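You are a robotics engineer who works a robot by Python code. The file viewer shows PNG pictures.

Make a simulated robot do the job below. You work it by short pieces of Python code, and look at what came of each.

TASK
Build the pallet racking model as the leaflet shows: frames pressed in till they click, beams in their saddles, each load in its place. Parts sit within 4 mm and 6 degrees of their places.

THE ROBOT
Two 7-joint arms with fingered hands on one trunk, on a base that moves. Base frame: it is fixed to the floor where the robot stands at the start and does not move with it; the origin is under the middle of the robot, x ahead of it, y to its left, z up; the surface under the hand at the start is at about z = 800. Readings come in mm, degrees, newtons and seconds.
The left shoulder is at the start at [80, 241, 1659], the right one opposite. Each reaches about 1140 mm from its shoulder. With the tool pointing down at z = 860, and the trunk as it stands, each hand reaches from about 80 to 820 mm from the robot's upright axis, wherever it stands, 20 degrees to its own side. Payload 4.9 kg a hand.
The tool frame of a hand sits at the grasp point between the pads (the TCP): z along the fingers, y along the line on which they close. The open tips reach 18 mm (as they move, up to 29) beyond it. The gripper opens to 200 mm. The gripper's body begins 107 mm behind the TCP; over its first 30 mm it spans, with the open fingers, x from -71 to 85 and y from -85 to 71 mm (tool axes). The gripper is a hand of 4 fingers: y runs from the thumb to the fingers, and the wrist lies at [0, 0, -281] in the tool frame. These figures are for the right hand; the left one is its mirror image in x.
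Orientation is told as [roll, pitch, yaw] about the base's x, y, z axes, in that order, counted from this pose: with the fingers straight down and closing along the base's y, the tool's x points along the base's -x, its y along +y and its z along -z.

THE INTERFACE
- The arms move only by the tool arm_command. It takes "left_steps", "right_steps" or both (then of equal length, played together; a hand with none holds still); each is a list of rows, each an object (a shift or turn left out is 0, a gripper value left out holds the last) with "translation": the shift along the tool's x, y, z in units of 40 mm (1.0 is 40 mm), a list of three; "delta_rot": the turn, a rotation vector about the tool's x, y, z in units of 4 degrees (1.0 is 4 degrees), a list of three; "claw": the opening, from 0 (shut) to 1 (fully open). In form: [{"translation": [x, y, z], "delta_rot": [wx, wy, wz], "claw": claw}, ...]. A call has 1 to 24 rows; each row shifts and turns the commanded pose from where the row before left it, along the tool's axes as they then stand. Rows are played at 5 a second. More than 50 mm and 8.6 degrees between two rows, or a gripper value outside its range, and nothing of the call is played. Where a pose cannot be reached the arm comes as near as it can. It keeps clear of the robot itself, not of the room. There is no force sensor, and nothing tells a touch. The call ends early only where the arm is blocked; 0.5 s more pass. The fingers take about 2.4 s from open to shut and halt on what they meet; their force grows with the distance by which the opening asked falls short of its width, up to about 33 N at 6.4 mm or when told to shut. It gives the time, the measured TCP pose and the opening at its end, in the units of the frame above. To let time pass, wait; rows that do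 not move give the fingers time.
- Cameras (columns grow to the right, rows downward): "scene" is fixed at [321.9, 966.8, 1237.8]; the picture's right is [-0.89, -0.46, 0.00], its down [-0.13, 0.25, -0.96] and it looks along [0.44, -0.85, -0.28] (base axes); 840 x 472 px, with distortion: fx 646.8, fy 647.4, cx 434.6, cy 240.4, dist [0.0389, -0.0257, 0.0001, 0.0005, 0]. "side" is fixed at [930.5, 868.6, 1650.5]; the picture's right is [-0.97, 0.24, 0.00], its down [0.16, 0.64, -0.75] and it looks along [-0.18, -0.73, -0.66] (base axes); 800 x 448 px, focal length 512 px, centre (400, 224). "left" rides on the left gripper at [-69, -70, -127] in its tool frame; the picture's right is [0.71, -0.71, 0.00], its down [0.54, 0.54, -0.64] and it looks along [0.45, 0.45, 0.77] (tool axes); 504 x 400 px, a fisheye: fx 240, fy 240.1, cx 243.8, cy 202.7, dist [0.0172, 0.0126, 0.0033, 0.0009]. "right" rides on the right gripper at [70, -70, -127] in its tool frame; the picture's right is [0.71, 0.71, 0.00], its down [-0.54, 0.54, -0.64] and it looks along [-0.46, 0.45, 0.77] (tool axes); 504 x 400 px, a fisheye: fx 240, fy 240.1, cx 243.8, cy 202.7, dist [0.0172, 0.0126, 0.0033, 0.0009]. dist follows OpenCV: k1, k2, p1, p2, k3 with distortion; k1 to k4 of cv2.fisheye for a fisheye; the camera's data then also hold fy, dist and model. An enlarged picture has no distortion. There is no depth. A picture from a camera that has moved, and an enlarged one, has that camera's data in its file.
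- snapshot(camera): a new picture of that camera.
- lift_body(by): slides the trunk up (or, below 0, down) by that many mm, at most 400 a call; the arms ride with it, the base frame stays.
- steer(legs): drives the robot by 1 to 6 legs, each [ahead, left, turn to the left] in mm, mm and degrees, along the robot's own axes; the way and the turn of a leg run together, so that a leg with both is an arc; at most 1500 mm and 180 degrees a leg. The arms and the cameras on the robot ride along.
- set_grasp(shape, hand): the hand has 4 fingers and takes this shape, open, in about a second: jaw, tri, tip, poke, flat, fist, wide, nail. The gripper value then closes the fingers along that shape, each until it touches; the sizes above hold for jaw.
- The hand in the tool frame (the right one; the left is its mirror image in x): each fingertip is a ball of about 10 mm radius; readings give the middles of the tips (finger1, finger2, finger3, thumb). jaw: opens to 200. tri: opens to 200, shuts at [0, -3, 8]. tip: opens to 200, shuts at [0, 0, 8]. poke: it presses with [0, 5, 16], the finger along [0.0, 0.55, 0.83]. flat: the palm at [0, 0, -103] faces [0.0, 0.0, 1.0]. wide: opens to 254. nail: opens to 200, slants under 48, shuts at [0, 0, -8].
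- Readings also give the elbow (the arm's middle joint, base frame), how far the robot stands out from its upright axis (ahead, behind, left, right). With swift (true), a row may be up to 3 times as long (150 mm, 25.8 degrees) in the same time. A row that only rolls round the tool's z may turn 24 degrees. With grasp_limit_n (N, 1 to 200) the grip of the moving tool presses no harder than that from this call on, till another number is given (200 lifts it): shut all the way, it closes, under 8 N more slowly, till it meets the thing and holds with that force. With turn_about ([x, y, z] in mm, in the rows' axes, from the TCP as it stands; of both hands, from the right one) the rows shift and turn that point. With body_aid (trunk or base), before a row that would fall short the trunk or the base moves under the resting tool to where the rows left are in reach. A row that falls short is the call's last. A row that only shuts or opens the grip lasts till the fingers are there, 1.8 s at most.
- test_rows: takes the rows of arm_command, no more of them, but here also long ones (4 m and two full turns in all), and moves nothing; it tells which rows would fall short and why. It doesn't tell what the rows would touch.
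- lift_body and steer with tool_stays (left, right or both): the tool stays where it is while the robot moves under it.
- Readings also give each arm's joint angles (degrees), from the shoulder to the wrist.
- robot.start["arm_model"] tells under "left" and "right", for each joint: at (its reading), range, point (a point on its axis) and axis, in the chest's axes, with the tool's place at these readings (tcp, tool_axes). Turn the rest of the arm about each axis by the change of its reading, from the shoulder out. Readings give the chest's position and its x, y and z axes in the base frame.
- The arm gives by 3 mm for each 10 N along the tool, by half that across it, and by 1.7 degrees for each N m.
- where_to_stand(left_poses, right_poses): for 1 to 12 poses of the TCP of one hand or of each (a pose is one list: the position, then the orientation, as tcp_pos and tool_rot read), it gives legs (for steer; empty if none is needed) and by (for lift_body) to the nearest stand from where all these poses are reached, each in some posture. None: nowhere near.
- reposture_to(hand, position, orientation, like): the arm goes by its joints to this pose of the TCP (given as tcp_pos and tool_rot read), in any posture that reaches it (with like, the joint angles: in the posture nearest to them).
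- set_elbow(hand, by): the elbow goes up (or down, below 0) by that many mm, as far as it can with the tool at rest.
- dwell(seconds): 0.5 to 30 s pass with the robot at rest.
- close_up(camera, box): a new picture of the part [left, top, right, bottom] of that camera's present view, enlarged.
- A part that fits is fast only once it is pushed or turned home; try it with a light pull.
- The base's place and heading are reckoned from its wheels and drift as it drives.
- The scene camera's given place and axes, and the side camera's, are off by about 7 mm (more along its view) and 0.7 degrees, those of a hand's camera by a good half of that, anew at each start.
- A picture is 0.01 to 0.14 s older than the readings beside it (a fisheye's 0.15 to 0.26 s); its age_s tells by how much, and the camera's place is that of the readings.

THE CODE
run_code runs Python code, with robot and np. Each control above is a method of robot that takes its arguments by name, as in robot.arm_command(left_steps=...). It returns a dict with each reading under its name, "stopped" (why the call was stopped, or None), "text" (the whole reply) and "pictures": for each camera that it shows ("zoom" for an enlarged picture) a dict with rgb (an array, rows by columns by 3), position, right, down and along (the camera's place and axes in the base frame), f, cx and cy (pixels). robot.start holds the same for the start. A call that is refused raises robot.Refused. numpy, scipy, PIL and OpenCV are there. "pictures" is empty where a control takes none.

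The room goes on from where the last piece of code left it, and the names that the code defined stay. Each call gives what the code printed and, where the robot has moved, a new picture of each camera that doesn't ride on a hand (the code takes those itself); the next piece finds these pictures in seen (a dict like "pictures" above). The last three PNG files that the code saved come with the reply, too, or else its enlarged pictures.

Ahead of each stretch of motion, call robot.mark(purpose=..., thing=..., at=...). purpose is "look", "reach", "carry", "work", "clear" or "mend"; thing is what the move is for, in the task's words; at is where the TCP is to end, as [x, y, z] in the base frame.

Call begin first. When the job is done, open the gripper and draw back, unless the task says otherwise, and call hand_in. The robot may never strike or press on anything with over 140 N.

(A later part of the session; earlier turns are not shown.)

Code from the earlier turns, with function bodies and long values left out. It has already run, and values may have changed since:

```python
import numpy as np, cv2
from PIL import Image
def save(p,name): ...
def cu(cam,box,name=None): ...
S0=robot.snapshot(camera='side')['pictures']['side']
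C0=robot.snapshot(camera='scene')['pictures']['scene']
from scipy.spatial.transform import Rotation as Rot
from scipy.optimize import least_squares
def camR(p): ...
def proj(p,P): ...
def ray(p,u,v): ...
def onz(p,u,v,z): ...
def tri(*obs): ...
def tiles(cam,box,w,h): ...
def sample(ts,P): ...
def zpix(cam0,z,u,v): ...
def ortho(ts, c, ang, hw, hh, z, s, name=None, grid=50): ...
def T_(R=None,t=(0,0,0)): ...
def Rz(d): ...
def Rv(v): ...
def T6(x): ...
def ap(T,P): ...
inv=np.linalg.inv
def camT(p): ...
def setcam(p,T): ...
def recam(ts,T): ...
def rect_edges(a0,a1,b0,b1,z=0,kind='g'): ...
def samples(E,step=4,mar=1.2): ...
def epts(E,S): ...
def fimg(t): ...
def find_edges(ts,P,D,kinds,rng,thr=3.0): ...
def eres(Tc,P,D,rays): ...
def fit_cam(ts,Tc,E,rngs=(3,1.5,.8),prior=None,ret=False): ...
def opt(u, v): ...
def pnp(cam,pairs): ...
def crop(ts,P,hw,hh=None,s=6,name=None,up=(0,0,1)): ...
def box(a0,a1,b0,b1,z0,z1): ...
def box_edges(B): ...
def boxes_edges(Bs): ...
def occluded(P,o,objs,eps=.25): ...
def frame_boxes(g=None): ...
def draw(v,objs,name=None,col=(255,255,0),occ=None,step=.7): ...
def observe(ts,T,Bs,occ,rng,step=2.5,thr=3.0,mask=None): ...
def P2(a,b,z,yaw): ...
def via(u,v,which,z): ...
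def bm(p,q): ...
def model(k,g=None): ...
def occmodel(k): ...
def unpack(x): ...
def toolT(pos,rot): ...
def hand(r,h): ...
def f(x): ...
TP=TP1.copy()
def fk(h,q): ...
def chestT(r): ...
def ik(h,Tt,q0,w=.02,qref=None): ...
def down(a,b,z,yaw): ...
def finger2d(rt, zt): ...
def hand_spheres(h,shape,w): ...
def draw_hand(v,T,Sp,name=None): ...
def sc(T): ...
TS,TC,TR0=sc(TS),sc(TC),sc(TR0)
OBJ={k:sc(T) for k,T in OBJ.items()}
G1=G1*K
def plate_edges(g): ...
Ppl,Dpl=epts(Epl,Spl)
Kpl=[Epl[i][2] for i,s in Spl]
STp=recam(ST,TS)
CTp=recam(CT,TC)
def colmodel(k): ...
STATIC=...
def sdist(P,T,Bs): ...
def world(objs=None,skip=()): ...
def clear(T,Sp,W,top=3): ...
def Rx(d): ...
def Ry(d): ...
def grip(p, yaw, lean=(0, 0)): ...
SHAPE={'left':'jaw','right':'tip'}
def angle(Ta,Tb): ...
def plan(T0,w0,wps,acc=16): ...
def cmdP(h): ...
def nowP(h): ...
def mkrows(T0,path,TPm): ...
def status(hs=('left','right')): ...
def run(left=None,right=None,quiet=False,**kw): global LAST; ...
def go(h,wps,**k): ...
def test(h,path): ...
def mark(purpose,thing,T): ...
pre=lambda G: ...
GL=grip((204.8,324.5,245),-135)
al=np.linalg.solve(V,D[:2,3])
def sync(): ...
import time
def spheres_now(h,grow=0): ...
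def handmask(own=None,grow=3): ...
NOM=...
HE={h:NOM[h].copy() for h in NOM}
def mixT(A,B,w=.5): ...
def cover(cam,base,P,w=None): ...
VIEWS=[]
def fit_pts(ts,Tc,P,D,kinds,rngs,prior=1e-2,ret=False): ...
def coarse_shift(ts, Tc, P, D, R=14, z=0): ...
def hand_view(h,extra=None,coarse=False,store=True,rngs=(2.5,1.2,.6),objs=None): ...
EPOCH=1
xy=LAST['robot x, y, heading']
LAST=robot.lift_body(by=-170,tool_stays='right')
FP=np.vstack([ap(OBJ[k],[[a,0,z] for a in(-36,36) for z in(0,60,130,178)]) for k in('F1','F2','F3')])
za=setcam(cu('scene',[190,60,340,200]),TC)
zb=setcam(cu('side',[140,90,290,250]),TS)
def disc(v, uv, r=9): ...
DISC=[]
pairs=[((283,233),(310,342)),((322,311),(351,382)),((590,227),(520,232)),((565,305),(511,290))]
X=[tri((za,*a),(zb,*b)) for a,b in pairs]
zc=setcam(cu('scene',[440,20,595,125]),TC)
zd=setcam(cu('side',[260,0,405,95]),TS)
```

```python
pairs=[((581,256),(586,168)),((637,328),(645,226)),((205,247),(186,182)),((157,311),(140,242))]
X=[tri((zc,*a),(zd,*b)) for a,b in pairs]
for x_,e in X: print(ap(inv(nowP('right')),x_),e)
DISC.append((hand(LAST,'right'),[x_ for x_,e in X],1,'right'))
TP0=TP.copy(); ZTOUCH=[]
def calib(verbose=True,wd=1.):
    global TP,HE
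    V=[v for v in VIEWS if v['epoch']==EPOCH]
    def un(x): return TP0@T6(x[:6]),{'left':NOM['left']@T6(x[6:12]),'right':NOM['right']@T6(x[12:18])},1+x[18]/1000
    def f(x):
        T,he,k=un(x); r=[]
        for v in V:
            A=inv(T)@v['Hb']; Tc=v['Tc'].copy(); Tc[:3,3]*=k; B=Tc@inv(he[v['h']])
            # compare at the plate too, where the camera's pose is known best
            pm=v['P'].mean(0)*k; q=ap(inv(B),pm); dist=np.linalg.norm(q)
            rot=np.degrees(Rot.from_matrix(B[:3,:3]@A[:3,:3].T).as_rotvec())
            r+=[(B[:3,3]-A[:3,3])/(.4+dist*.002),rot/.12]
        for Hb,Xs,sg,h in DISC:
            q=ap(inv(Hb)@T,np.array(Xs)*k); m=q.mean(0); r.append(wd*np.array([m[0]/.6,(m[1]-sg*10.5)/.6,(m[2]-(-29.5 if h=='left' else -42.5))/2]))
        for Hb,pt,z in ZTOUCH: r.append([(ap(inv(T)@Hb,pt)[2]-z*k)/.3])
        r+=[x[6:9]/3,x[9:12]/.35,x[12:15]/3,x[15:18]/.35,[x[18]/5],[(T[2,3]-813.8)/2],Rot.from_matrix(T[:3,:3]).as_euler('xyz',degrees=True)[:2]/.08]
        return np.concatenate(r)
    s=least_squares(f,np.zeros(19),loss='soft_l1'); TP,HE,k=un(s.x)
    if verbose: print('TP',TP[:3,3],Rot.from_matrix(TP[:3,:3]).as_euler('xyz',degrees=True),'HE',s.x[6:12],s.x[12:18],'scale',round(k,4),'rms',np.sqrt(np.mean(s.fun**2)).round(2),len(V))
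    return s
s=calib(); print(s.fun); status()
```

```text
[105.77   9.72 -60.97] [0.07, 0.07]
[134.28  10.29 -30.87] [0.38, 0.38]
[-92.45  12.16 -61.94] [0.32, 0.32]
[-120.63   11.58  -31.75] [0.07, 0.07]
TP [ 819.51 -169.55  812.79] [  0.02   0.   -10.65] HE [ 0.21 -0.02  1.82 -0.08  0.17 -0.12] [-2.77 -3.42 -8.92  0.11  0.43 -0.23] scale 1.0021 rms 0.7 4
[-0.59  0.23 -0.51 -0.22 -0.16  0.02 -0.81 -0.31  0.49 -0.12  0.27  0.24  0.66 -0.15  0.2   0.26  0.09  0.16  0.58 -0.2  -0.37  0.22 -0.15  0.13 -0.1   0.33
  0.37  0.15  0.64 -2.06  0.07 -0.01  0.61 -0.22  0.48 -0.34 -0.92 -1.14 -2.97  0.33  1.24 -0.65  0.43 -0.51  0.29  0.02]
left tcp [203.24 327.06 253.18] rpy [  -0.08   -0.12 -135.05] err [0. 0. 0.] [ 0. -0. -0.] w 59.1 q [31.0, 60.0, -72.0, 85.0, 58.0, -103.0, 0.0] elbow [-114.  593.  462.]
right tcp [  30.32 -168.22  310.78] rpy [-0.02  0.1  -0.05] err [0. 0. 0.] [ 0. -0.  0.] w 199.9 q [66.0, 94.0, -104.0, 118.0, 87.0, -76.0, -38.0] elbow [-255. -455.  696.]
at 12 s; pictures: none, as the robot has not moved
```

```python
import types
def calib(verbose=True,wd=1.):
    global TP,HE
    V=[v for v in VIEWS if v['epoch']==EPOCH]
    def un(x): return TP0@T6(x[:6]),{'left':NOM['left']@T6(x[6:12]),'right':NOM['right']@T6(x[12:18])},1+x[18]/1000
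    def f(x):
        T,he,k=un(x); r=[]
        for v in V:
            A=inv(T)@v['Hb']; Tc=v['Tc'].copy(); Tc[:3,3]*=k; B=Tc@inv(he[v['h']])
            pm=v['P'].mean(0)*k; dist=np.linalg.norm(ap(inv(B),pm))
            r+=[(B[:3,3]-A[:3,3])/(.3+dist*.002),np.degrees(Rot.from_matrix(B[:3,:3]@A[:3,:3].T).as_rotvec())/.12]
        for Hb,Xs,sg,h in DISC:
            q=ap(inv(Hb)@T,np.array(Xs)*k); m=q.mean(0); r.append(wd*np.array([m[0]/.6,(m[1]-sg*10.5)/.6,(m[2]-(-29.5 if h=='left' else -45.3))/2]))
        for Hb,pt,z in ZTOUCH: r.append([(ap(inv(T)@Hb,pt)[2]-z*k)/.3])
        r+=[x[6:9]/[3,3,5],x[9:12]/.35,x[12:15]/[3,3,5],x[15:18]/.35,[x[18]/5],[(T[2,3]-813.8)/2],Rot.from_matrix(T[:3,:3]).as_euler('xyz',degrees=True)[:2]/.08]
        return np.concatenate(r)
    s=least_squares(f,np.zeros(19),loss='soft_l1'); TP,HE,k=un(s.x)
    if verbose: print('TP',TP[:3,3],Rot.from_matrix(TP[:3,:3]).as_euler('xyz',degrees=True),'HE',s.x[6:12],s.x[12:18],'scale',round(k,4),'rms',np.sqrt(np.mean(s.fun**2)).round(2),len(V))
    return s
calib()
def elbow_scan(h,G):
    Ch=inv(TP)@chestT(LAST); q,e=ik(h,inv(Ch)@G,LAST[h+'_joint angles']); out=[]
    for d in(0,15,30,45,60,75):
        qr=q.copy(); qr[1]-=d*1.5; q2,e=ik(h,inv(Ch)@G,q,qref=qr); out.append((ap(Ch,fk(h,q2)[1][3]).round(0).tolist(),q2.round(0).tolist(),round(e,1)))
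    for o in out: print('  ',o)
for n,G in(('now',nowP('right')),('park',grip((-120,-320,140),0)),('R2',grip((60,-377,27),-78)),('N2',grip((-92,-404,27),0))):
    print(n); elbow_scan('right',G)
print('left at slot'); elbow_scan('left',grip((0,-132,185),-135))
print(onz(setcam(S0,TS),440,243,-814+80), onz(setcam(S0,TS),440,257,-814))
z=cu('side',[420,200,560,280],'a.png')
```

```text
TP [ 819.44 -169.64  813.1 ] [  0.01   0.01 -10.66] HE [ 0.25  0.22  1.72 -0.07  0.16 -0.12] [-2.79 -3.23 -9.45  0.12  0.43 -0.23] scale 1.0024 rms 0.53 4
now
   ([-252.0, -454.0, 693.0], [66.0, 94.0, -104.0, 117.0, 87.0, -76.0, -39.0], np.float64(0.0))
   ([-262.0, -458.0, 639.0], [67.0, 86.0, -99.0, 117.0, 83.0, -84.0, -39.0], np.float64(0.0))
   ([-270.0, -454.0, 583.0], [68.0, 79.0, -93.0, 117.0, 78.0, -92.0, -41.0], np.float64(0.0))
   ([-276.0, -441.0, 531.0], [68.0, 71.0, -88.0, 117.0, 74.0, -100.0, -43.0], np.float64(0.0))
   ([-280.0, -422.0, 486.0], [68.0, 65.0, -83.0, 117.0, 69.0, -107.0, -45.0], np.float64(0.0))
   ([-281.0, -402.0, 449.0], [67.0, 59.0, -79.0, 117.0, 65.0, -113.0, -48.0], np.float64(0.0))
park
   ([-423.0, -508.0, 640.0], [88.0, 89.0, -125.0, 120.0, 69.0, -61.0, -52.0], np.float64(0.0))
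   ([-452.0, -504.0, 595.0], [92.0, 83.0, -120.0, 120.0, 67.0, -68.0, -55.0], np.float64(0.0))
   ([-479.0, -492.0, 544.0], [96.0, 75.0, -116.0, 120.0, 64.0, -76.0, -59.0], np.float64(0.0))
   ([-501.0, -471.0, 490.0], [100.0, 68.0, -111.0, 120.0, 60.0, -84.0, -63.0], np.float64(0.0))
   ([-517.0, -441.0, 437.0], [103.0, 60.0, -107.0, 120.0, 55.0, -92.0, -68.0], np.float64(0.0))
   ([-523.0, -412.0, 397.0], [105.0, 53.0, -104.0, 120.0, 51.0, -98.0, -73.0], np.float64(0.0))
R2
   ([-302.0, -443.0, 506.0], [71.0, 70.0, -114.0, 80.0, 73.0, -64.0, 5.0], np.float64(0.0))
   ([-317.0, -436.0, 479.0], [73.0, 66.0, -109.0, 80.0, 68.0, -69.0, 3.0], np.float64(0.0))
   ([-329.0, -425.0, 450.0], [75.0, 61.0, -103.0, 80.0, 63.0, -74.0, 0.0], np.float64(0.0))
   ([-339.0, -410.0, 422.0], [76.0, 56.0, -97.0, 80.0, 58.0, -78.0, -2.0], np.float64(0.0))
   ([-346.0, -393.0, 397.0], [76.0, 52.0, -92.0, 80.0, 53.0, -82.0, -5.0], np.float64(0.0))
   ([-350.0, -376.0, 376.0], [76.0, 48.0, -87.0, 80.0, 48.0, -85.0, -8.0], np.float64(0.0))
N2
   ([-404.0, -495.0, 573.0], [85.0, 80.0, -130.0, 99.0, 71.0, -53.0, -67.0], np.float64(0.0))
   ([-429.0, -489.0, 542.0], [89.0, 76.0, -125.0, 99.0, 68.0, -59.0, -69.0], np.float64(0.0))
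   ([-454.0, -478.0, 505.0], [93.0, 70.0, -120.0, 99.0, 64.0, -65.0, -73.0], np.float64(0.0))
   ([-476.0, -459.0, 464.0], [96.0, 64.0, -115.0, 99.0, 59.0, -72.0, -77.0], np.float64(0.0))
   ([-492.0, -433.0, 422.0], [99.0, 57.0, -110.0, 99.0, 54.0, -79.0, -81.0], np.float64(0.0))
   ([-502.0, -402.0, 382.0], [102.0, 51.0, -104.0, 99.0, 49.0, -85.0, -86.0], np.float64(0.0))
left at slot
   ([-108.0, 268.0, 458.0], [-17.0, 59.0, -70.0, 70.0, 54.0, -96.0, 35.0], np.float64(0.0))
   ([-118.0, 264.0, 444.0], [-18.0, 57.0, -66.0, 70.0, 50.0, -98.0, 33.0], np.float64(0.0))
   ([-128.0, 261.0, 432.0], [-19.0, 55.0, -61.0, 70.0, 47.0, -100.0, 31.0], np.float64(0.0))
   ([-136.0, 257.0, 423.0], [-21.0, 53.0, -58.0, 70.0, 43.0, -101.0, 30.0], np.float64(0.0))
   ([-144.0, 253.0, 416.0], [-22.0, 52.0, -54.0, 70.0, 41.0, -102.0, 28.0], np.float64(0.0))
   ([-151.0, 249.0, 410.0], [-23.0, 50.0, -51.0, 70.0, 38.0, -103.0, 27.0], np.float64(0.0))
[-322.41 -601.12 -734.  ] [-324.76 -593.2  -814.  ]
at 12 s; pictures: a.png
```

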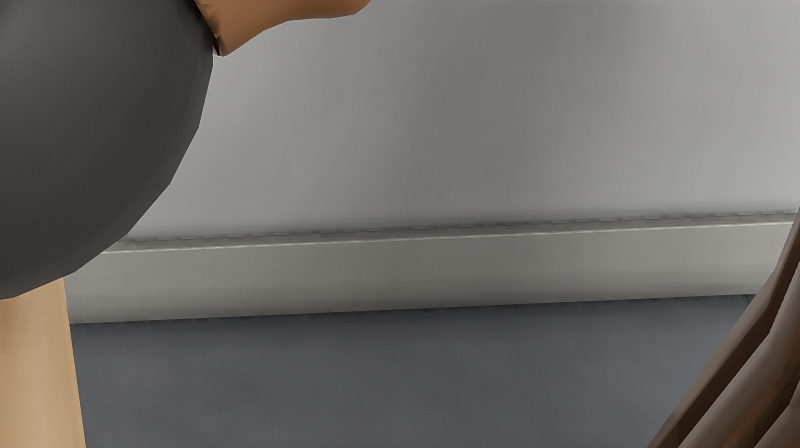

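```python
def pathclear(h,path,W,held=None,top=3):
    best={}
    for i,(T,w) in enumerate(path):
        for d,k,part in clear(T,hand_spheres(h,SHAPE[h],round(w/2)*2),W,4):
            if d<best.get(k,(1e9,))[0]: best[k]=(d,k,part,i)
        if held is not None:
            for d,k,part in clear(T,held,W,4):
                if d<best.get('held-'+k,(1e9,))[0]: best['held-'+k]=(d,'held-'+k,i)
    return sorted(best.values())[:top]
G=grip((204.8,324.5,170),-135)
pl=go('left',[(grip((204.8,324.5,200),-135),50,30,10),(G,44,15,0)])
pr=go('right',[(grip((-120,-310,140),0),None,40,0)])
print(len(pl),pathclear('left',pl,world()),len(pr),pathclear('right',pr,world()))
mark('reach','frame',G)
run(left=pl,right=pr); sync()
tl,v=hand_view('left'); tr,v2=hand_view('right'); calib(); status()
za=setcam(cu('scene',[210,140,350,260]),TC); save(za,'a.png'); z=cu('left',[160,110,320,270],'b.png')
```

```text
5 [(8.7, 'F3', 0.5, 4), (24.0, 'F2', 3.0, 4), (71.2, 'wall', 4.0, 3)] 9 [(93.9, 'leaflet', 2.5, 0), (100.2, 'N2', 3.5, 8), (108.1, 'leafbase', 2.5, 0)]
t 15.1 rows 9
left tcp [204.83 324.75 178.15] rpy [  -0.09   -0.11 -135.04] err [0.03 0.25 0.15] [ 0.09 -0.11  0.04] w 43.9 q [31.0, 56.0, -74.0, 80.0, 53.0, -97.0, -3.0] elbow [-128.  579.  435.]
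right tcp [-121.07 -307.01  147.46] rpy [-0.01  0.09 -0.04] err [-1.07  2.99 -0.54] [0.01 0.09 0.04] w 199.9 q [89.0, 87.0, -124.0, 122.0, 67.0, -63.0, -51.0] elbow [-433. -504.  630.]
left view 2 tiles 160 / 620 med 0.026 tcp by camera - by reading [ 0.09 -0.72 -2.23] [ 0.06 -0.    0.02]
right view 2 tiles 261 / 261 med 0.045 tcp by camera - by reading [ 0.58 -1.24 -1.88] [ 0.09 -0.07  0.02]
TP [ 819.52 -169.28  813.41] [  0.02   0.02 -10.7 ] HE [ 0.05 -0.01  2.63 -0.06  0.16 -0.08] [-2.83 -3.7  -8.82  0.09  0.42 -0.19] scale 1.0011 rms 0.58 6
left tcp [204.54 324.57 177.83] rpy [  -0.07   -0.1  -135.  ] err [0. 0. 0.] [ 0.  0. -0.] w 43.9 q [31.0, 56.0, -74.0, 80.0, 53.0, -97.0, -3.0] elbow [-129.  579.  435.]
right tcp [-120.9  -307.43  147.17] rpy [-0.02  0.08 -0.  ] err [0. 0. 0.] [ 0. -0.  0.] w 199.9 q [89.0, 87.0, -124.0, 122.0, 67.0, -63.0, -51.0] elbow [-433. -504.  630.]
at 15 s; pictures: scene, side, a.png, b.png
```

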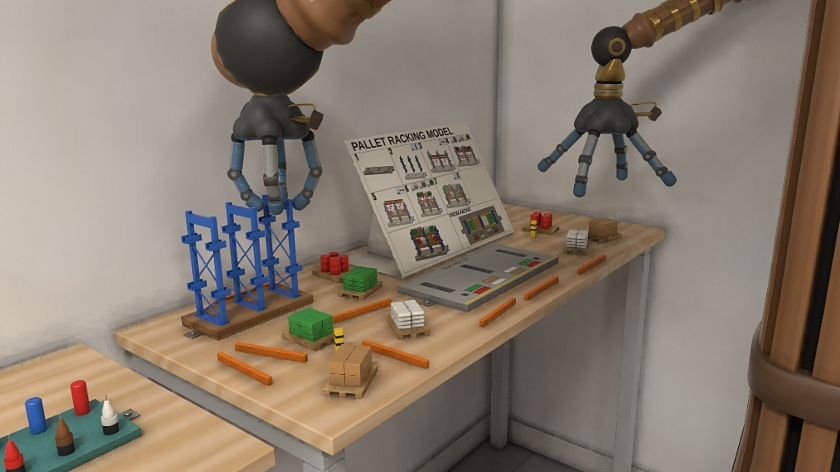

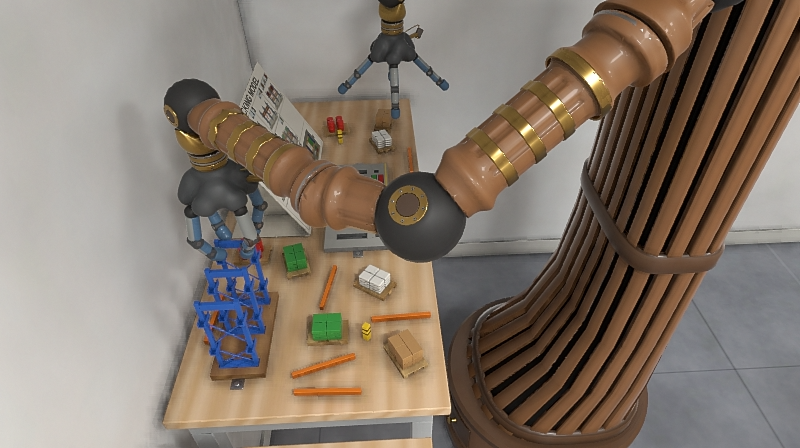

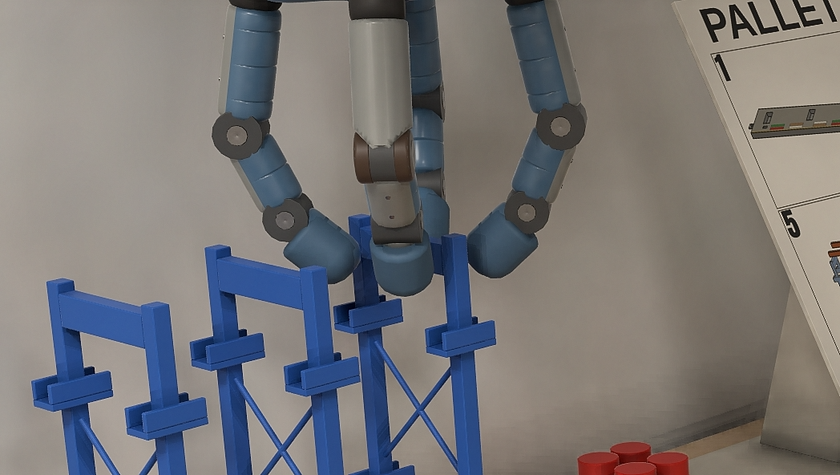

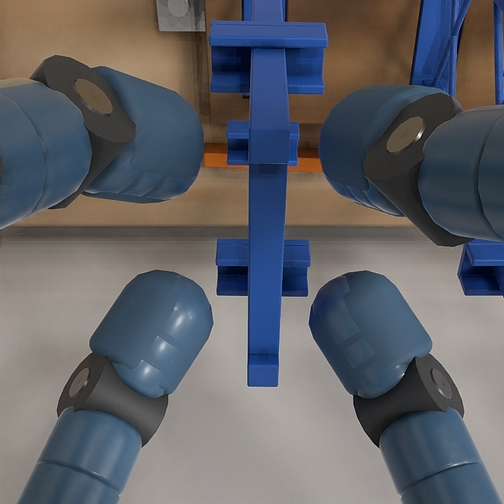

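```python
def shut(h,w=0,n=1,**kw):
    T=cmdP(h); run(**{h:[(T,w)]*n},**kw); print(LAST[h+'_fingertips'])
shut('left')
Hg=nowP('left'); GRIP={'left':inv(Hg)@OBJ['F3']}
mark('carry','frame',grip((0,-132,195),-135))
run(left=go('left',[(T_(t=(0,0,18))@cmdP('left'),None,12,5),(T_(t=(0,0,60))@cmdP('left'),None,30,0)])); sync(); print(LAST['left_fingertips'])
def held_spheres(k,Th,step=6):
    E=boxes_edges(model(k) if k[0]!='R' else colmodel(k)); P,_=epts(E,samples(E,step,0.01)); return np.c_[ap(Th,P),np.zeros(len(P)),np.full(len(P),9)]
def fixed_view(cam,P):
    T={'side':TS,'scene':TC}[cam]; return recam(cover(cam,setcam({'side':S0,'scene':C0}[cam],T),P),T)
def corners(k,T): 
    E=boxes_edges(model(k)); return ap(T,epts(E,samples(E,15,0.01))[0])
def fit_obj(k,T0,views,rngs=(3,1.5,.8,.5),dof=(1,1,1,1,1,1),prior=.02,others=None,thr=2.5,verbose=True,Bs=None,c=None):
    """views: list of (tiles, own hand or None, weight)"""
    Bs=model(k) if Bs is None else Bs; E=boxes_edges(Bs); dof=np.array(dof,bool); x=np.zeros(dof.sum())
    c=ap(T0,np.mean([B.mean(0) for B in Bs],0)) if c is None else c
    def mk(x): y=np.zeros(6); y[dof]=x; return T_(t=c)@T6(y)@T_(t=-c)@T0
    oth=[(T,colmodel(j) if j[0]!='F' else model(j)) for j,T in (OBJ if others is None else others).items() if j!=k]+[STATIC['plate'],STATIC['leaflet'],STATIC['holder']]
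    masks=[handmask(own) for ts,own,w in views]
    for rng in rngs:
        T=mk(x); ob=[]
        for (ts,own,w),m in zip(views,masks):
            if not len(ts): continue
            S,rays=observe(ts,T,Bs,oth+[(T,Bs+(colmodel(k)[4:] if k[0]=='R' else []))],rng,step=2,thr=thr,mask=m)
            if len(S): ob.append((camT(ts[0]),)+epts(E,S)+(rays,w))
        def f(x):
            T=mk(x); return np.concatenate([w*eres(Tc,ap(T,P),D@T[:3,:3].T,rays) for Tc,P,D,rays,w in ob]+[x*prior])
        s=least_squares(f,x,loss='cauchy',f_scale=max(.12,rng/4)); x=s.x
    T=mk(x)
    if verbose:
        print(k,'at',T[:3,3],'rpy',Rot.from_matrix(T[:3,:3]).as_euler('xyz',degrees=True),'moved',x,[(len(P),round(float(np.median(np.abs(eres(Tc,ap(T,P),D@T[:3,:3].T,rays)))),2)) for Tc,P,D,rays,w in ob])
    return T
def show(items,name='a.png'):
    # items: (tiles, centre, half width, half height, scale, [(T,boxes)])
    ims=[]
    for ts,c,hw,hh,s,objs in items:
        if not len(ts): continue
        d=np.array(c)-ts[0]['position']; up=(0,0,1) if abs(d[2])<.9*np.linalg.norm(d) else (1,0,0)
        ims.append(draw(crop(ts,c,hw,hh,s,up=up),objs,step=1.))
    H=max(i.shape[0] for i in ims); Image.fromarray(np.hstack([np.pad(i,((0,H-i.shape[0]),(0,4),(0,0))) for i in ims])).save(name)
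T=nowP('left')@GRIP['left']; P=corners('F3',T)
vs=fixed_view('side',P); vc=fixed_view('scene',P)
T=fit_obj('F3',T,[(vs,None,1),(vc,None,1)]); print('in hand',inv(GRIP['left'])@inv(nowP('left'))@T)
c=ap(T,[0,0,85]); show([(v,c,60,115,4,[(T,model('F3'))]) for v in(vs,vc)])
```

```text
t 17.0 rows 1
left tcp [204.46 324.45 177.33] rpy [  -0.17   -0.   -135.1 ] err [-0.08 -0.12 -0.5 ] [0.1 0.1 0.1] w 17.1 q [31.0, 56.0, -75.0, 80.0, 53.0, -97.0, -3.0] elbow [-129.  579.  435.]
[[-13.1, 1.5, 5.4], [-1.9, 12.6, 6.0], [12.2, -2.7, 5.3], [0.2, -13.8, 4.8]]
t 18.5 rows 5
left tcp [203.92 321.84 237.63] rpy [  -0.07   -0.   -134.9 ] err [-0.62 -2.73 -0.2 ] [-0.   0.1 -0.1] w 17.1 q [31.0, 60.0, -72.0, 84.0, 57.0, -102.0, -0.0] elbow [-116.  590.  461.]
[[-13.1, 1.5, 5.4], [-1.9, 12.6, 6.0], [12.2, -2.7, 5.3], [0.2, -13.8, 4.8]]
F3 at [207.25 320.73  62.36] rpy [-0.17 -0.67 -0.87] moved [ 1.77 -0.79  0.65 -0.11 -0.6  -1.14] [(423, 0.22), (393, 0.19)]
in hand [[ 1.    0.02 -0.01  2.72]
 [-0.02  1.    0.   -0.99]
 [ 0.01 -0.    1.    0.66]
 [ 0.    0.    0.    1.  ]]
at 19 s; pictures: scene, side, a.png
```

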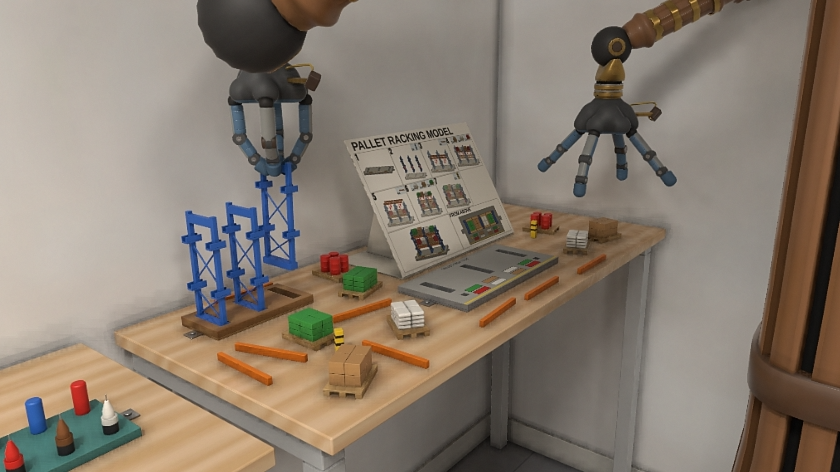

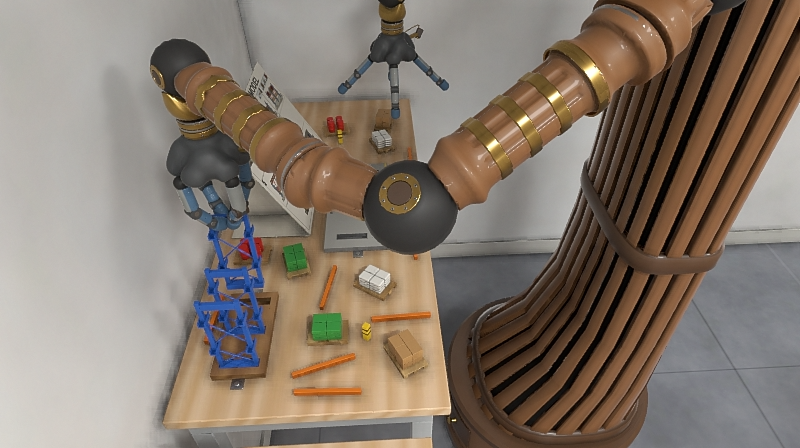

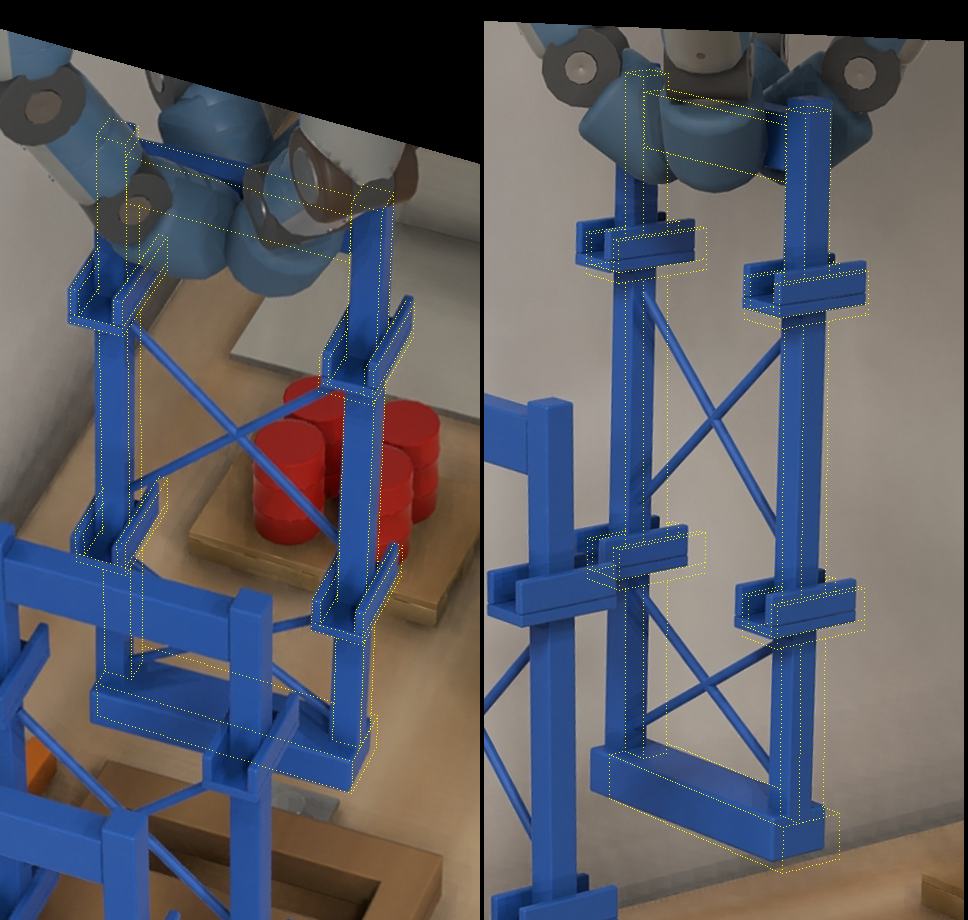

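```python
def coarse_obj(k,T0,views,span=(5,5,4,2,2,3),others=None,n=1500,Bs=None,c=None,seed=0):
    Bs=model(k) if Bs is None else Bs; E=boxes_edges(Bs); S=samples(E,3); P,D=epts(E,S); c=ap(T0,np.mean([B.mean(0) for B in Bs],0)) if c is None else c
    oth=[(T,colmodel(j) if j[0]!='F' else model(j)) for j,T in (OBJ if others is None else others).items() if j!=k]+[STATIC['plate'],STATIC['leaflet'],STATIC['holder'],(T0,Bs+(colmodel(k)[4:] if k[0]=='R' else []))]
    Pw=ap(T0,P); Dw=D@T0[:3,:3].T; dat=[]; cc=(Pw.min(0)+Pw.max(0))/2; R=np.linalg.norm(Pw-cc,axis=1).max()+15
    for ts,own,w in views:
        if not len(ts): continue
        vis=~occluded(Pw,ts[0]['position'],oth)&handmask(own)(Pw,ts)
        if vis.sum()<10: continue
        d=cc-ts[0]['position']; dn=np.linalg.norm(d); R2=R*max(1,dn/max(dn-R*.6,50)); v=crop(ts,cc,R2,R2,3,up=(0,0,1) if abs(d[2])<.9*dn else (1,0,0)); im=cv2.GaussianBlur(v['rgb'].astype(np.float32),(0,0),1.)
        valid=cv2.erode((v['rgb'].sum(2)>0).astype(np.uint8),np.ones((7,7),np.uint8)); gy,gx=np.gradient(im,axis=(0,1))
        uv=proj(v,Pw[vis]); t=proj(v,Pw[vis]+Dw[vis])-uv; an=(np.arctan2(t[:,1],t[:,0])+np.pi/2)%np.pi; bi=np.round(an/np.pi*12).astype(int)%12
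        maps=[]
        for b in range(12):
            a=b*np.pi/12; g=np.linalg.norm(gx*np.cos(a)+gy*np.sin(a),axis=2)-.7*np.linalg.norm(-gx*np.sin(a)+gy*np.cos(a),axis=2); maps.append(np.clip(g,0,10)*valid)
        dat.append((v,Pw[vis],bi,[np.array([cv2.GaussianBlur(m,(0,0),sg) for m in maps]) for sg in(3.5,1.5)]))
    def score(x,lev):
        M=T_(t=c)@T6(x)@T_(t=-c); s=0
        for v,Pv,bi,maps in dat:
            uv=proj(v,ap(M,Pv)).astype(int); H,W=maps[0].shape[1:]; s+=maps[lev][bi,np.clip(uv[:,1],0,H-1),np.clip(uv[:,0],0,W-1)].sum()
        return s
    rs=np.random.RandomState(seed); span=np.array(span,float); X=rs.uniform(-1,1,(n,6))*span; X[0]=0; sc_=np.array([score(x,0) for x in X]); res=[]
    for x in X[np.argsort(-sc_)[:8]]:
        for lev,sg in((0,.25),(0,.12),(1,.12),(1,.05)):
            b=score(x,lev)
            for _ in range(70):
                y=x+rs.randn(6)*span*sg*(rs.rand(6)<.6); s=score(y,lev)
                if s>b: b,x=s,y
        res.append((b,x))
    x=max(res,key=lambda r:r[0])[1]; return T_(t=c)@T6(x)@T_(t=-c)@T0
t0=time.time()
T=coarse_obj('F3',nowP('left')@GRIP['left'],[(vs,None,1),(vc,None,1)]); T=fit_obj('F3',T,[(vs,None,1),(vc,None,1)],rngs=(1,.7,.5)); print(time.time()-t0)
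print('in hand',inv(GRIP['left'])@inv(nowP('left'))@T)
c=ap(T,[0,0,85]); show([(v,c,60,115,4,[(T,model('F3'))]) for v in(vs,vc)])
tl,v=hand_view('left',store=False)
b=robot.snapshot(camera='left'); print(b.keys(),(inv(TP)@camT(b['pictures']['left'])@inv(NOM['left']))[:3,3],nowP('left')[:3,3])
```

```text
F3 at [206.91 326.3   65.29] rpy [ 1.13 -0.81  1.7 ] moved [ 0.24 -0.15 -0.29  0.26  0.1  -0.07] [(816, 0.1), (927, 0.08)]
3.2000553607940674
in hand [[ 1.   -0.03 -0.01  2.41]
 [ 0.02  1.   -0.02  4.59]
 [ 0.01  0.02  1.    3.59]
 [ 0.    0.    0.    1.  ]]
left view 2 tiles 169 / 620 med 0.08 tcp by camera - by reading [ 2.26 -3.8   6.05] [ 0.87  0.09 -0.21]
dict_keys(['stopped', 'text', 'taken', 'pictures']) [203.45 322.5  236.73] [203.92 321.84 237.63]
at 19 s; pictures: a.png
```

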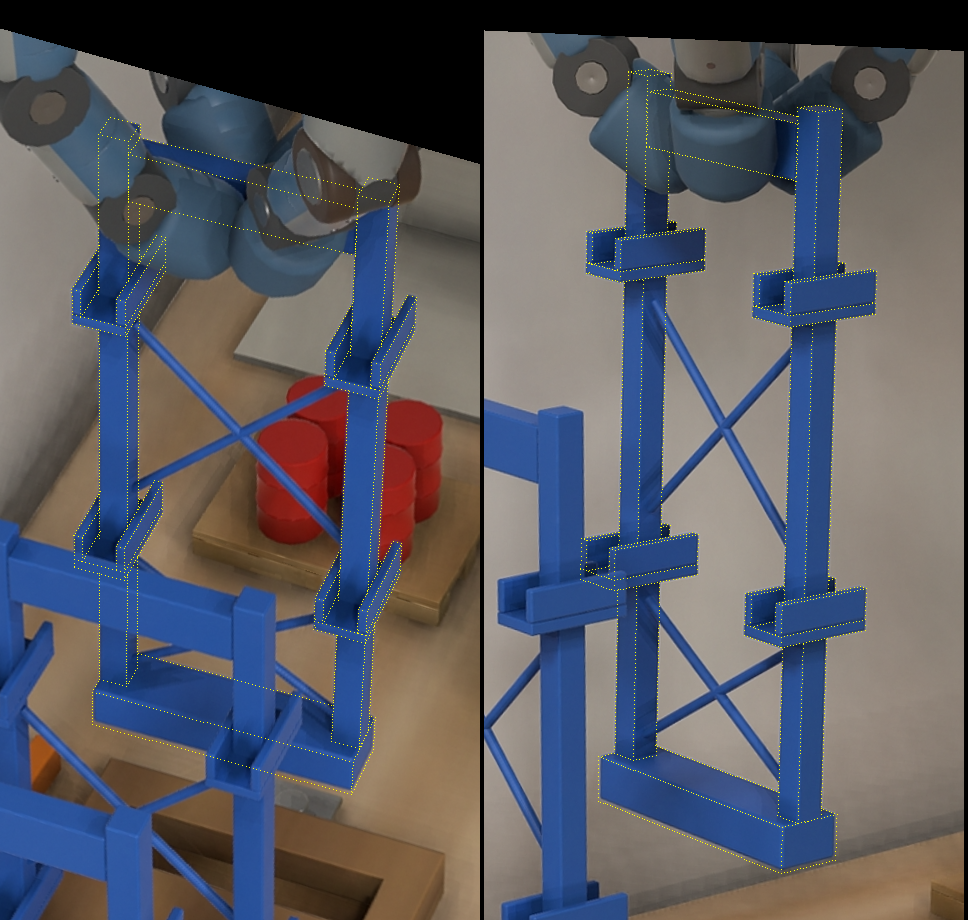

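```python
GRIP['left']=inv(nowP('left'))@T; HELD={'left':'F3'}
def at(h,To): return To@inv(GRIP[h])
def hworld(h,skip=()):
    W=world(skip=(HELD.get(h),)+tuple(skip)); o='right' if h=='left' else 'left'; return W
def other_clear(h,path,held=None):
    o='right' if h=='left' else 'left'; So=spheres_now(o); Po=ap(nowP(o),So[:,:3]); m=1e9
    for T,w in path:
        Sp=hand_spheres(h,SHAPE[h],round(w/2)*2)
        if held is not None: Sp=np.vstack([Sp,held])
        d=np.linalg.norm(ap(T,Sp[:,:3])[:,None]-Po[None],axis=2)-Sp[:,3,None]-So[None,:,3]; m=min(m,d.min())
    return round(m,1)
def chk(h,path,top=3):
    hs=held_spheres(HELD[h],GRIP[h]) if HELD.get(h) else None
    print(h,len(path),'rows',pathclear(h,path,hworld(h),hs,top),'other hand',other_clear(h,path,hs))
pl=go('left',[(at('left',P2(20,200,68,0)),None,46,150),(at('left',P2(0,-132,60,0)),None,46,35),(at('left',P2(0,-132,18,0)),None,20,0)])
chk('left',pl); test('left',pl)
run(left=pl); sync()
def look(h,k=None,cams=('side','scene','left','right'),coarse=True,span=(3,3,2,1,1,2),extra=None,T0=None,dof=(1,1,1,1,1,1),setgrip=True,store=True):
    global VW
    k=k or HELD[h]; T=nowP(h)@GRIP[h] if T0 is None else T0; P=corners(k,T)
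    if extra is not None: P=np.vstack([P,extra])
    VW={}; ob=dict(OBJ); ob[k]=T
    for c in cams:
        if c in('side','scene'):
            vis=handmask(None,0)(P,[dict(position={'side':TS,'scene':TC}[c][:3,3])])
            VW[c]=(fixed_view(c,P) if vis.sum()>3 else [],None,1)
        else:
            ts,v=hand_view(c,extra=P,objs=ob,store=store); VW[c]=(ts,c,1 if v is not None and len(v['P'])>120 else .3)
    V=list(VW.values())
    if coarse: T=coarse_obj(k,T,V,span*np.array(dof),n=600)
    T=fit_obj(k,T,V,rngs=(1,.7,.5),dof=dof)
    if h and setgrip:
        G=inv(nowP(h))@T; D=inv(GRIP[h])@G; print('in-hand change',D[:3,3],np.degrees(Rot.from_matrix(D[:3,:3]).as_rotvec())); GRIP[h]=G
    OBJ[k]=T; return T
def slotbox(b): return (np.eye(4),[box(-G1[0],G1[0],b-G1[1],b+G1[1],-.01,0)])
T=look('left')
show([(v[0],(0,-132,15),55,50,4.5,[(T,model('F3')),slotbox(-132)]) for v in VW.values()])
```

```text
left 16 rows [(6.0, 'held-plate', 15), (19.8, 'held-table', 15), (29.7, 'held-G1', 4)] other hand 80.2
every row is in reach
left fingertips at the last pose, as now bent (base frame): [[785.0, -307.0, 997.0], [800.0, -310.0, 997.0], [803.0, -289.0, 997.0], [787.0, -286.0, 998.0]]
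t 22.2 rows 16
left tcp [  -1.22 -133.47  188.84] rpy [   0.03   -1.2  -136.7 ] err [-0.55 -0.51 -1.58] [0.17 0.17 0.09] w 17.2 q [-14.0, 63.0, -77.0, 72.0, 61.0, -91.0, 36.0] elbow [-95. 285. 479.]
left view 10 tiles 472 / 536 med 0.057 tcp by camera - by reading [ 0.31  2.   -0.4 ] [ 0.07  0.02 -0.04]
right view 6 tiles 246 / 246 med 0.049 tcp by camera - by reading [-0.56  0.51  0.23] [-0.02 -0.11  0.02]
F3 at [  -2.52 -130.62   16.97] rpy [ 0.38  0.65 -1.71] moved [ 0.01 -0.09 -0.14 -0.05  0.09 -0.16] [(1012, 0.25), (965, 0.12), (612, 0.22), (227, 0.17)]
in-hand change [-2.01  1.18  0.53] [ 0.15  0.65 -1.62]
at 22 s; pictures: scene, side, a.png
```

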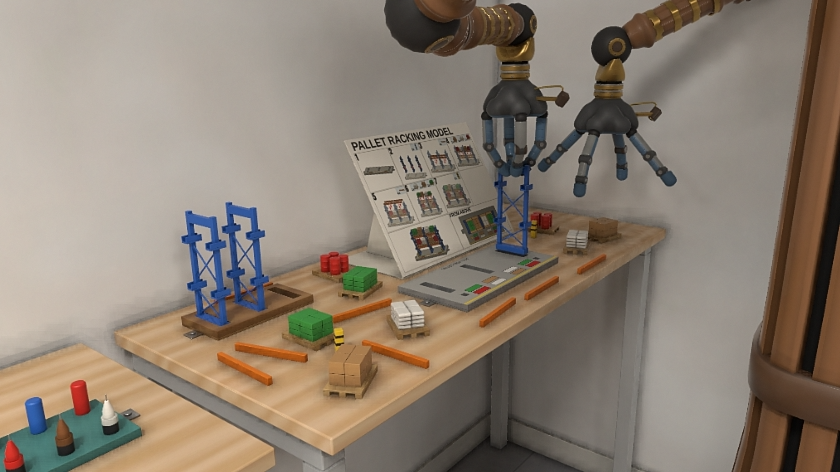

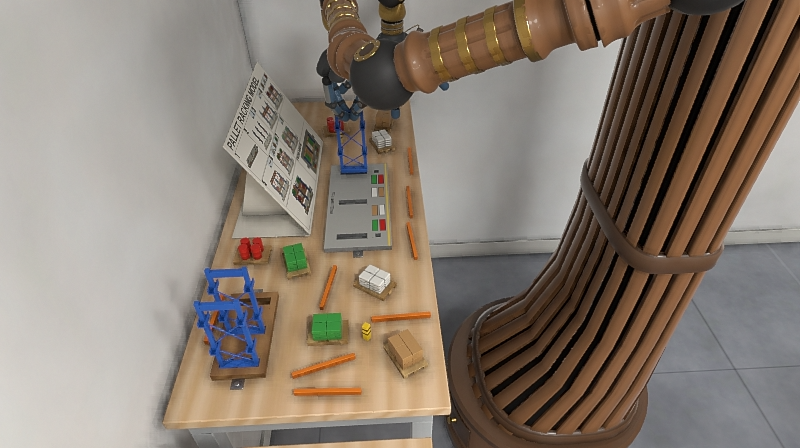

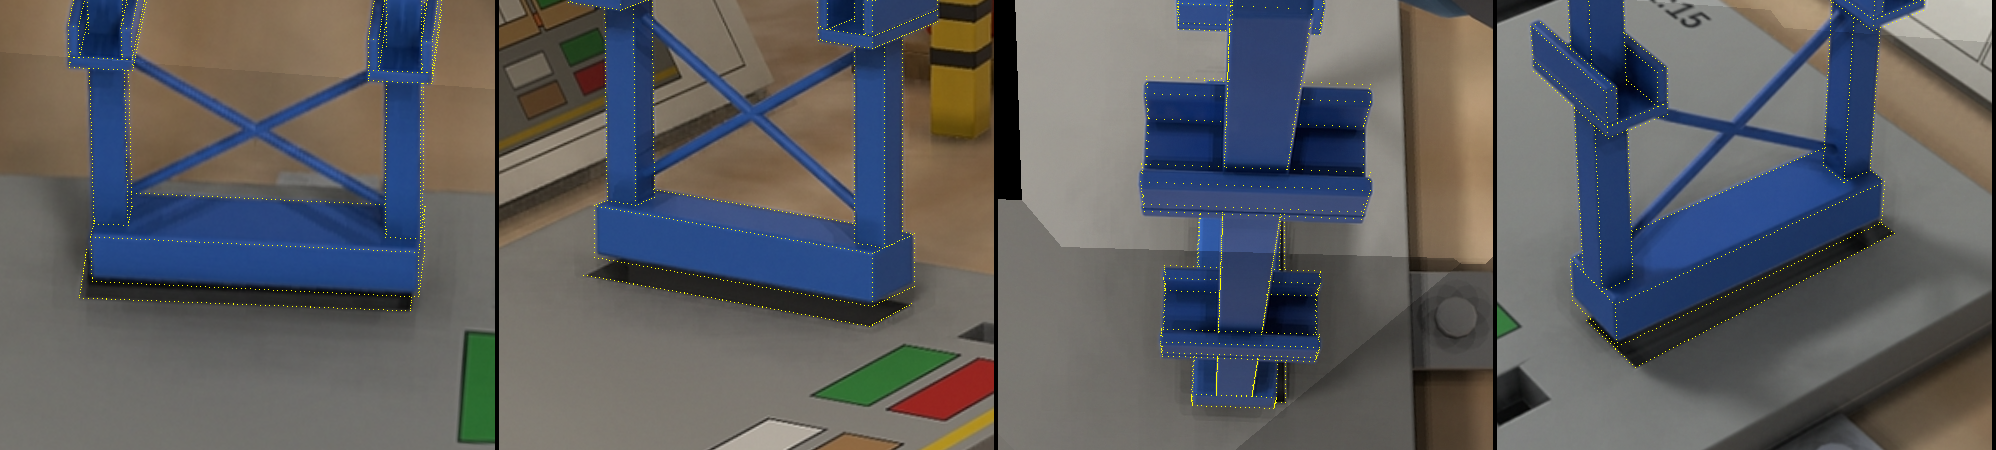

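```python
V=list(VW.values())
T=fit_obj('F3',T,V,rngs=(1,.7,.5,.4))
for combo in(('side','scene'),('scene','right'),('side','right'),('left','right'),('left','scene')):
    print(combo,end=' '); fit_obj('F3',T,[VW[c] for c in combo],rngs=(1,.7,.5,.4))
c=ap(T,[0,0,85]); show([(v[0],c,55,110,4.5,[(T,model('F3'))]) for v in V])
```

```text
F3 at [  -2.53 -130.62   16.97] rpy [ 0.4   0.66 -1.71] moved [ 0.01 -0.03  0.    0.02  0.01 -0.  ] [(1009, 0.25), (966, 0.12), (555, 0.19), (227, 0.17)]
('side', 'scene') F3 at [  -2.11 -131.52   16.73] rpy [ 0.1   0.51 -1.63] moved [ 0.19 -0.43 -0.24 -0.3  -0.14  0.09] [(1016, 0.18), (953, 0.08)]
('scene', 'right') F3 at [  -2.6  -130.63   17.07] rpy [ 0.24  0.58 -1.67] moved [-0.2   0.23  0.1  -0.15 -0.08  0.05] [(963, 0.1), (229, 0.15)]
('side', 'right') F3 at [  -2.21 -130.24   16.84] rpy [ 0.37  0.57 -1.83] moved [ 0.17  0.43 -0.13 -0.03 -0.09 -0.12] [(999, 0.15), (234, 0.16)]
('left', 'right') F3 at [  -2.42 -130.55   17.13] rpy [ 0.34  0.31 -1.72] moved [-0.44  0.17  0.16 -0.06 -0.34 -0.01] [(636, 0.12), (212, 0.16)]
('left', 'scene') F3 at [  -2.67 -130.46   16.96] rpy [ 0.34  0.59 -1.66] moved [-0.25  0.26 -0.01 -0.06 -0.07  0.05] [(600, 0.13), (966, 0.11)]
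at 22 s; pictures: a.png
```

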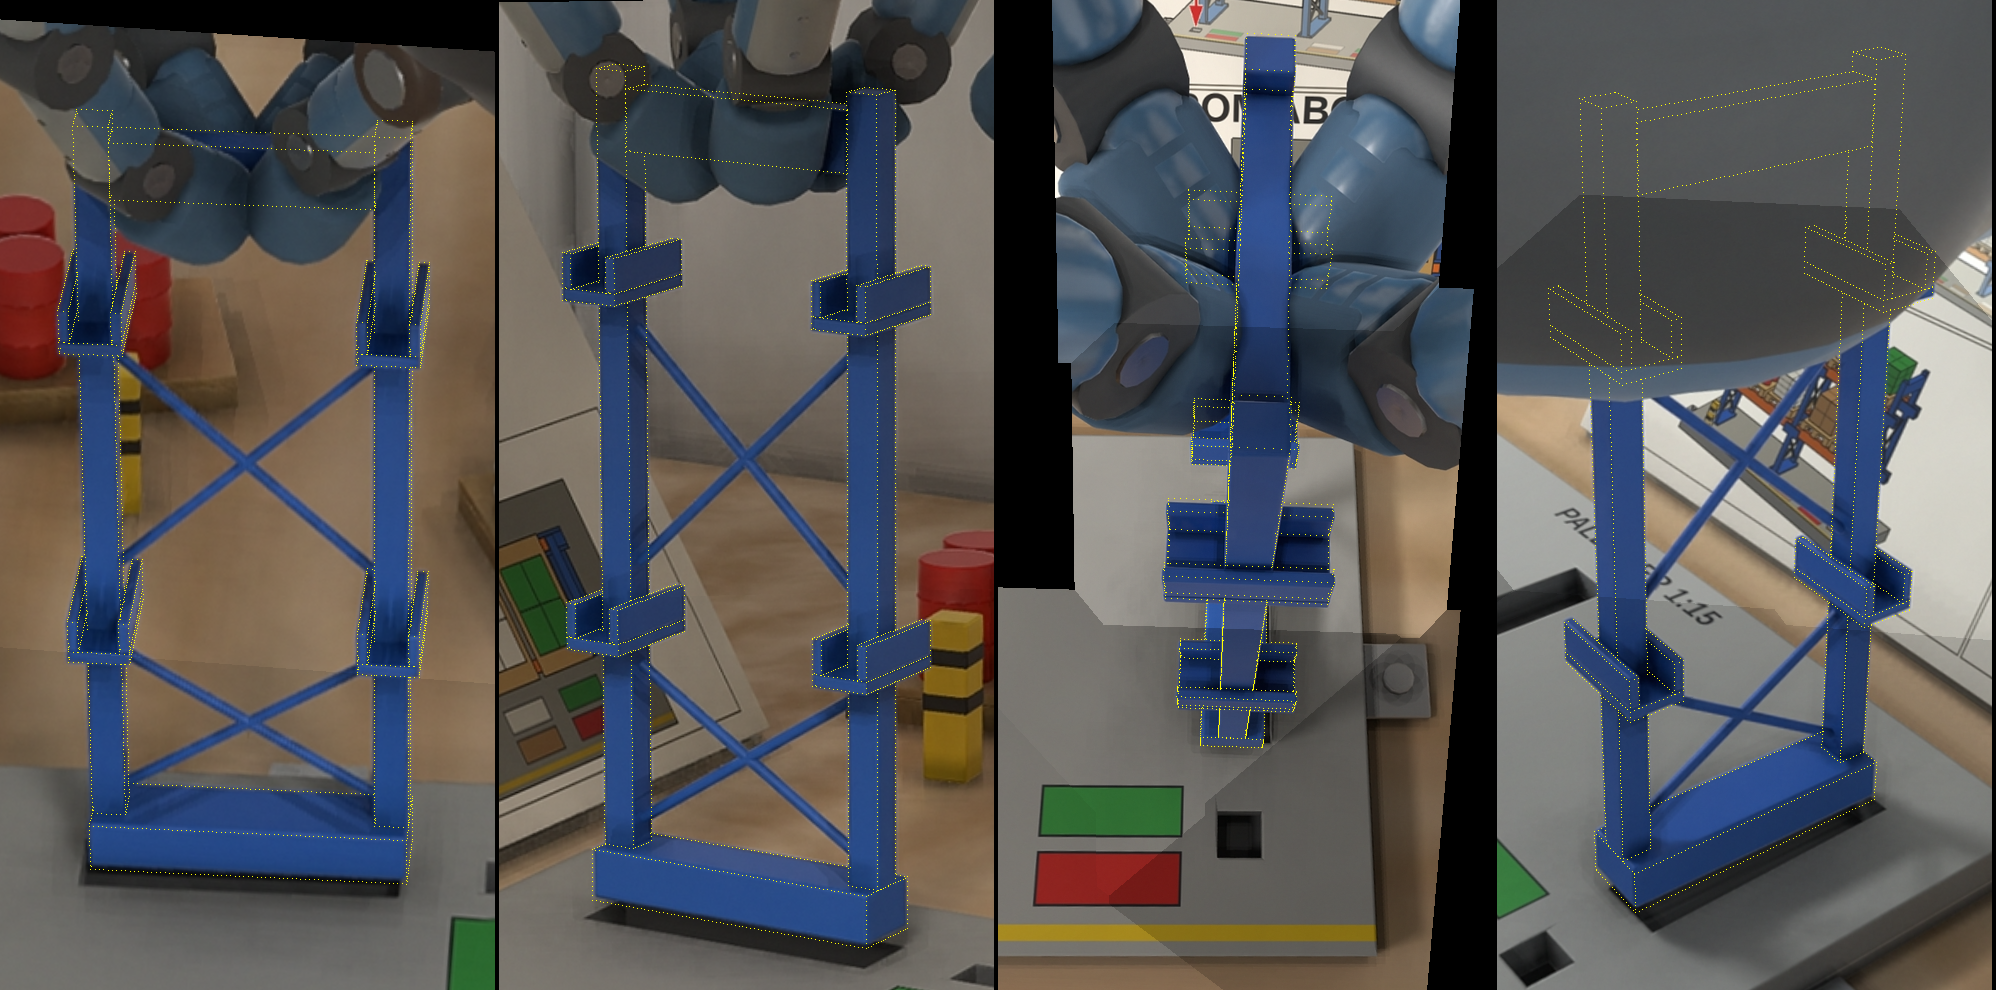

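```python
def refit_fixed(cam,ts,dof=(0,0,0,1,1,0)):
    Tc=camT(ts[0]); occ=[(T,colmodel(k)) for k,T in OBJ.items()]; vis=~occluded(Ppl+[0,0,.3],Tc[:3,3],occ)&handmask()(Ppl,ts)
    P,D,Kn=Ppl[vis],Dpl[vis],[k for k,v in zip(Kpl,vis) if v]; dof=np.array(dof,bool); x=np.zeros(dof.sum())
    def mk(x): y=np.zeros(6); y[dof]=x; return Tc@T6(y)
    for rng in(1,.6):
        idx,rays=find_edges(recam(ts,mk(x)),P,D,Kn,rng)
        s=least_squares(lambda x:eres(mk(x),P[idx],D[idx],rays),x,loss='cauchy',f_scale=.15); x=s.x
    print(cam,len(idx),'shift mm',np.radians(x)*1300,np.median(np.abs(eres(Tc,P[idx],D[idx],rays))),np.median(np.abs(s.fun))); return mk(x)
for c in('side','scene'):
    refit_fixed(c,VW[c][0]); 
    for t in VW[c][0]: print(t['f'],t['cx'],t['cy']); 
    ts=fixed_view(c,Ppl); refit_fixed(c,ts)
refit_fixed('side',STp);refit_fixed('scene',CTp);
```

```text
side 326 shift mm [0.05 0.01] 0.06861483085460418 0.06403073756604272
3081.8 697.7 735.3
3081.8 679.7 536.8
side 581 shift mm [0.03 0.01] 0.06512255461620065 0.05948403663830959
scene 322 shift mm [ 0.17 -0.12] 0.18768101557841987 0.07008876645639361
3889.0 -44.3 509.7
3889.0 -38.4 233.7
scene 580 shift mm [ 0.09 -0.  ] 0.10794005790850747 0.06422240257717249
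side 581 shift mm [-0.01  0.03] 0.06933780574613024 0.06301344609705772
scene 498 shift mm [-0.04 -0.08] 0.07048390514967195 0.062194791386986026
at 22 s; pictures: 194_zoom.png, 195_zoom.png, 196_zoom.png
```

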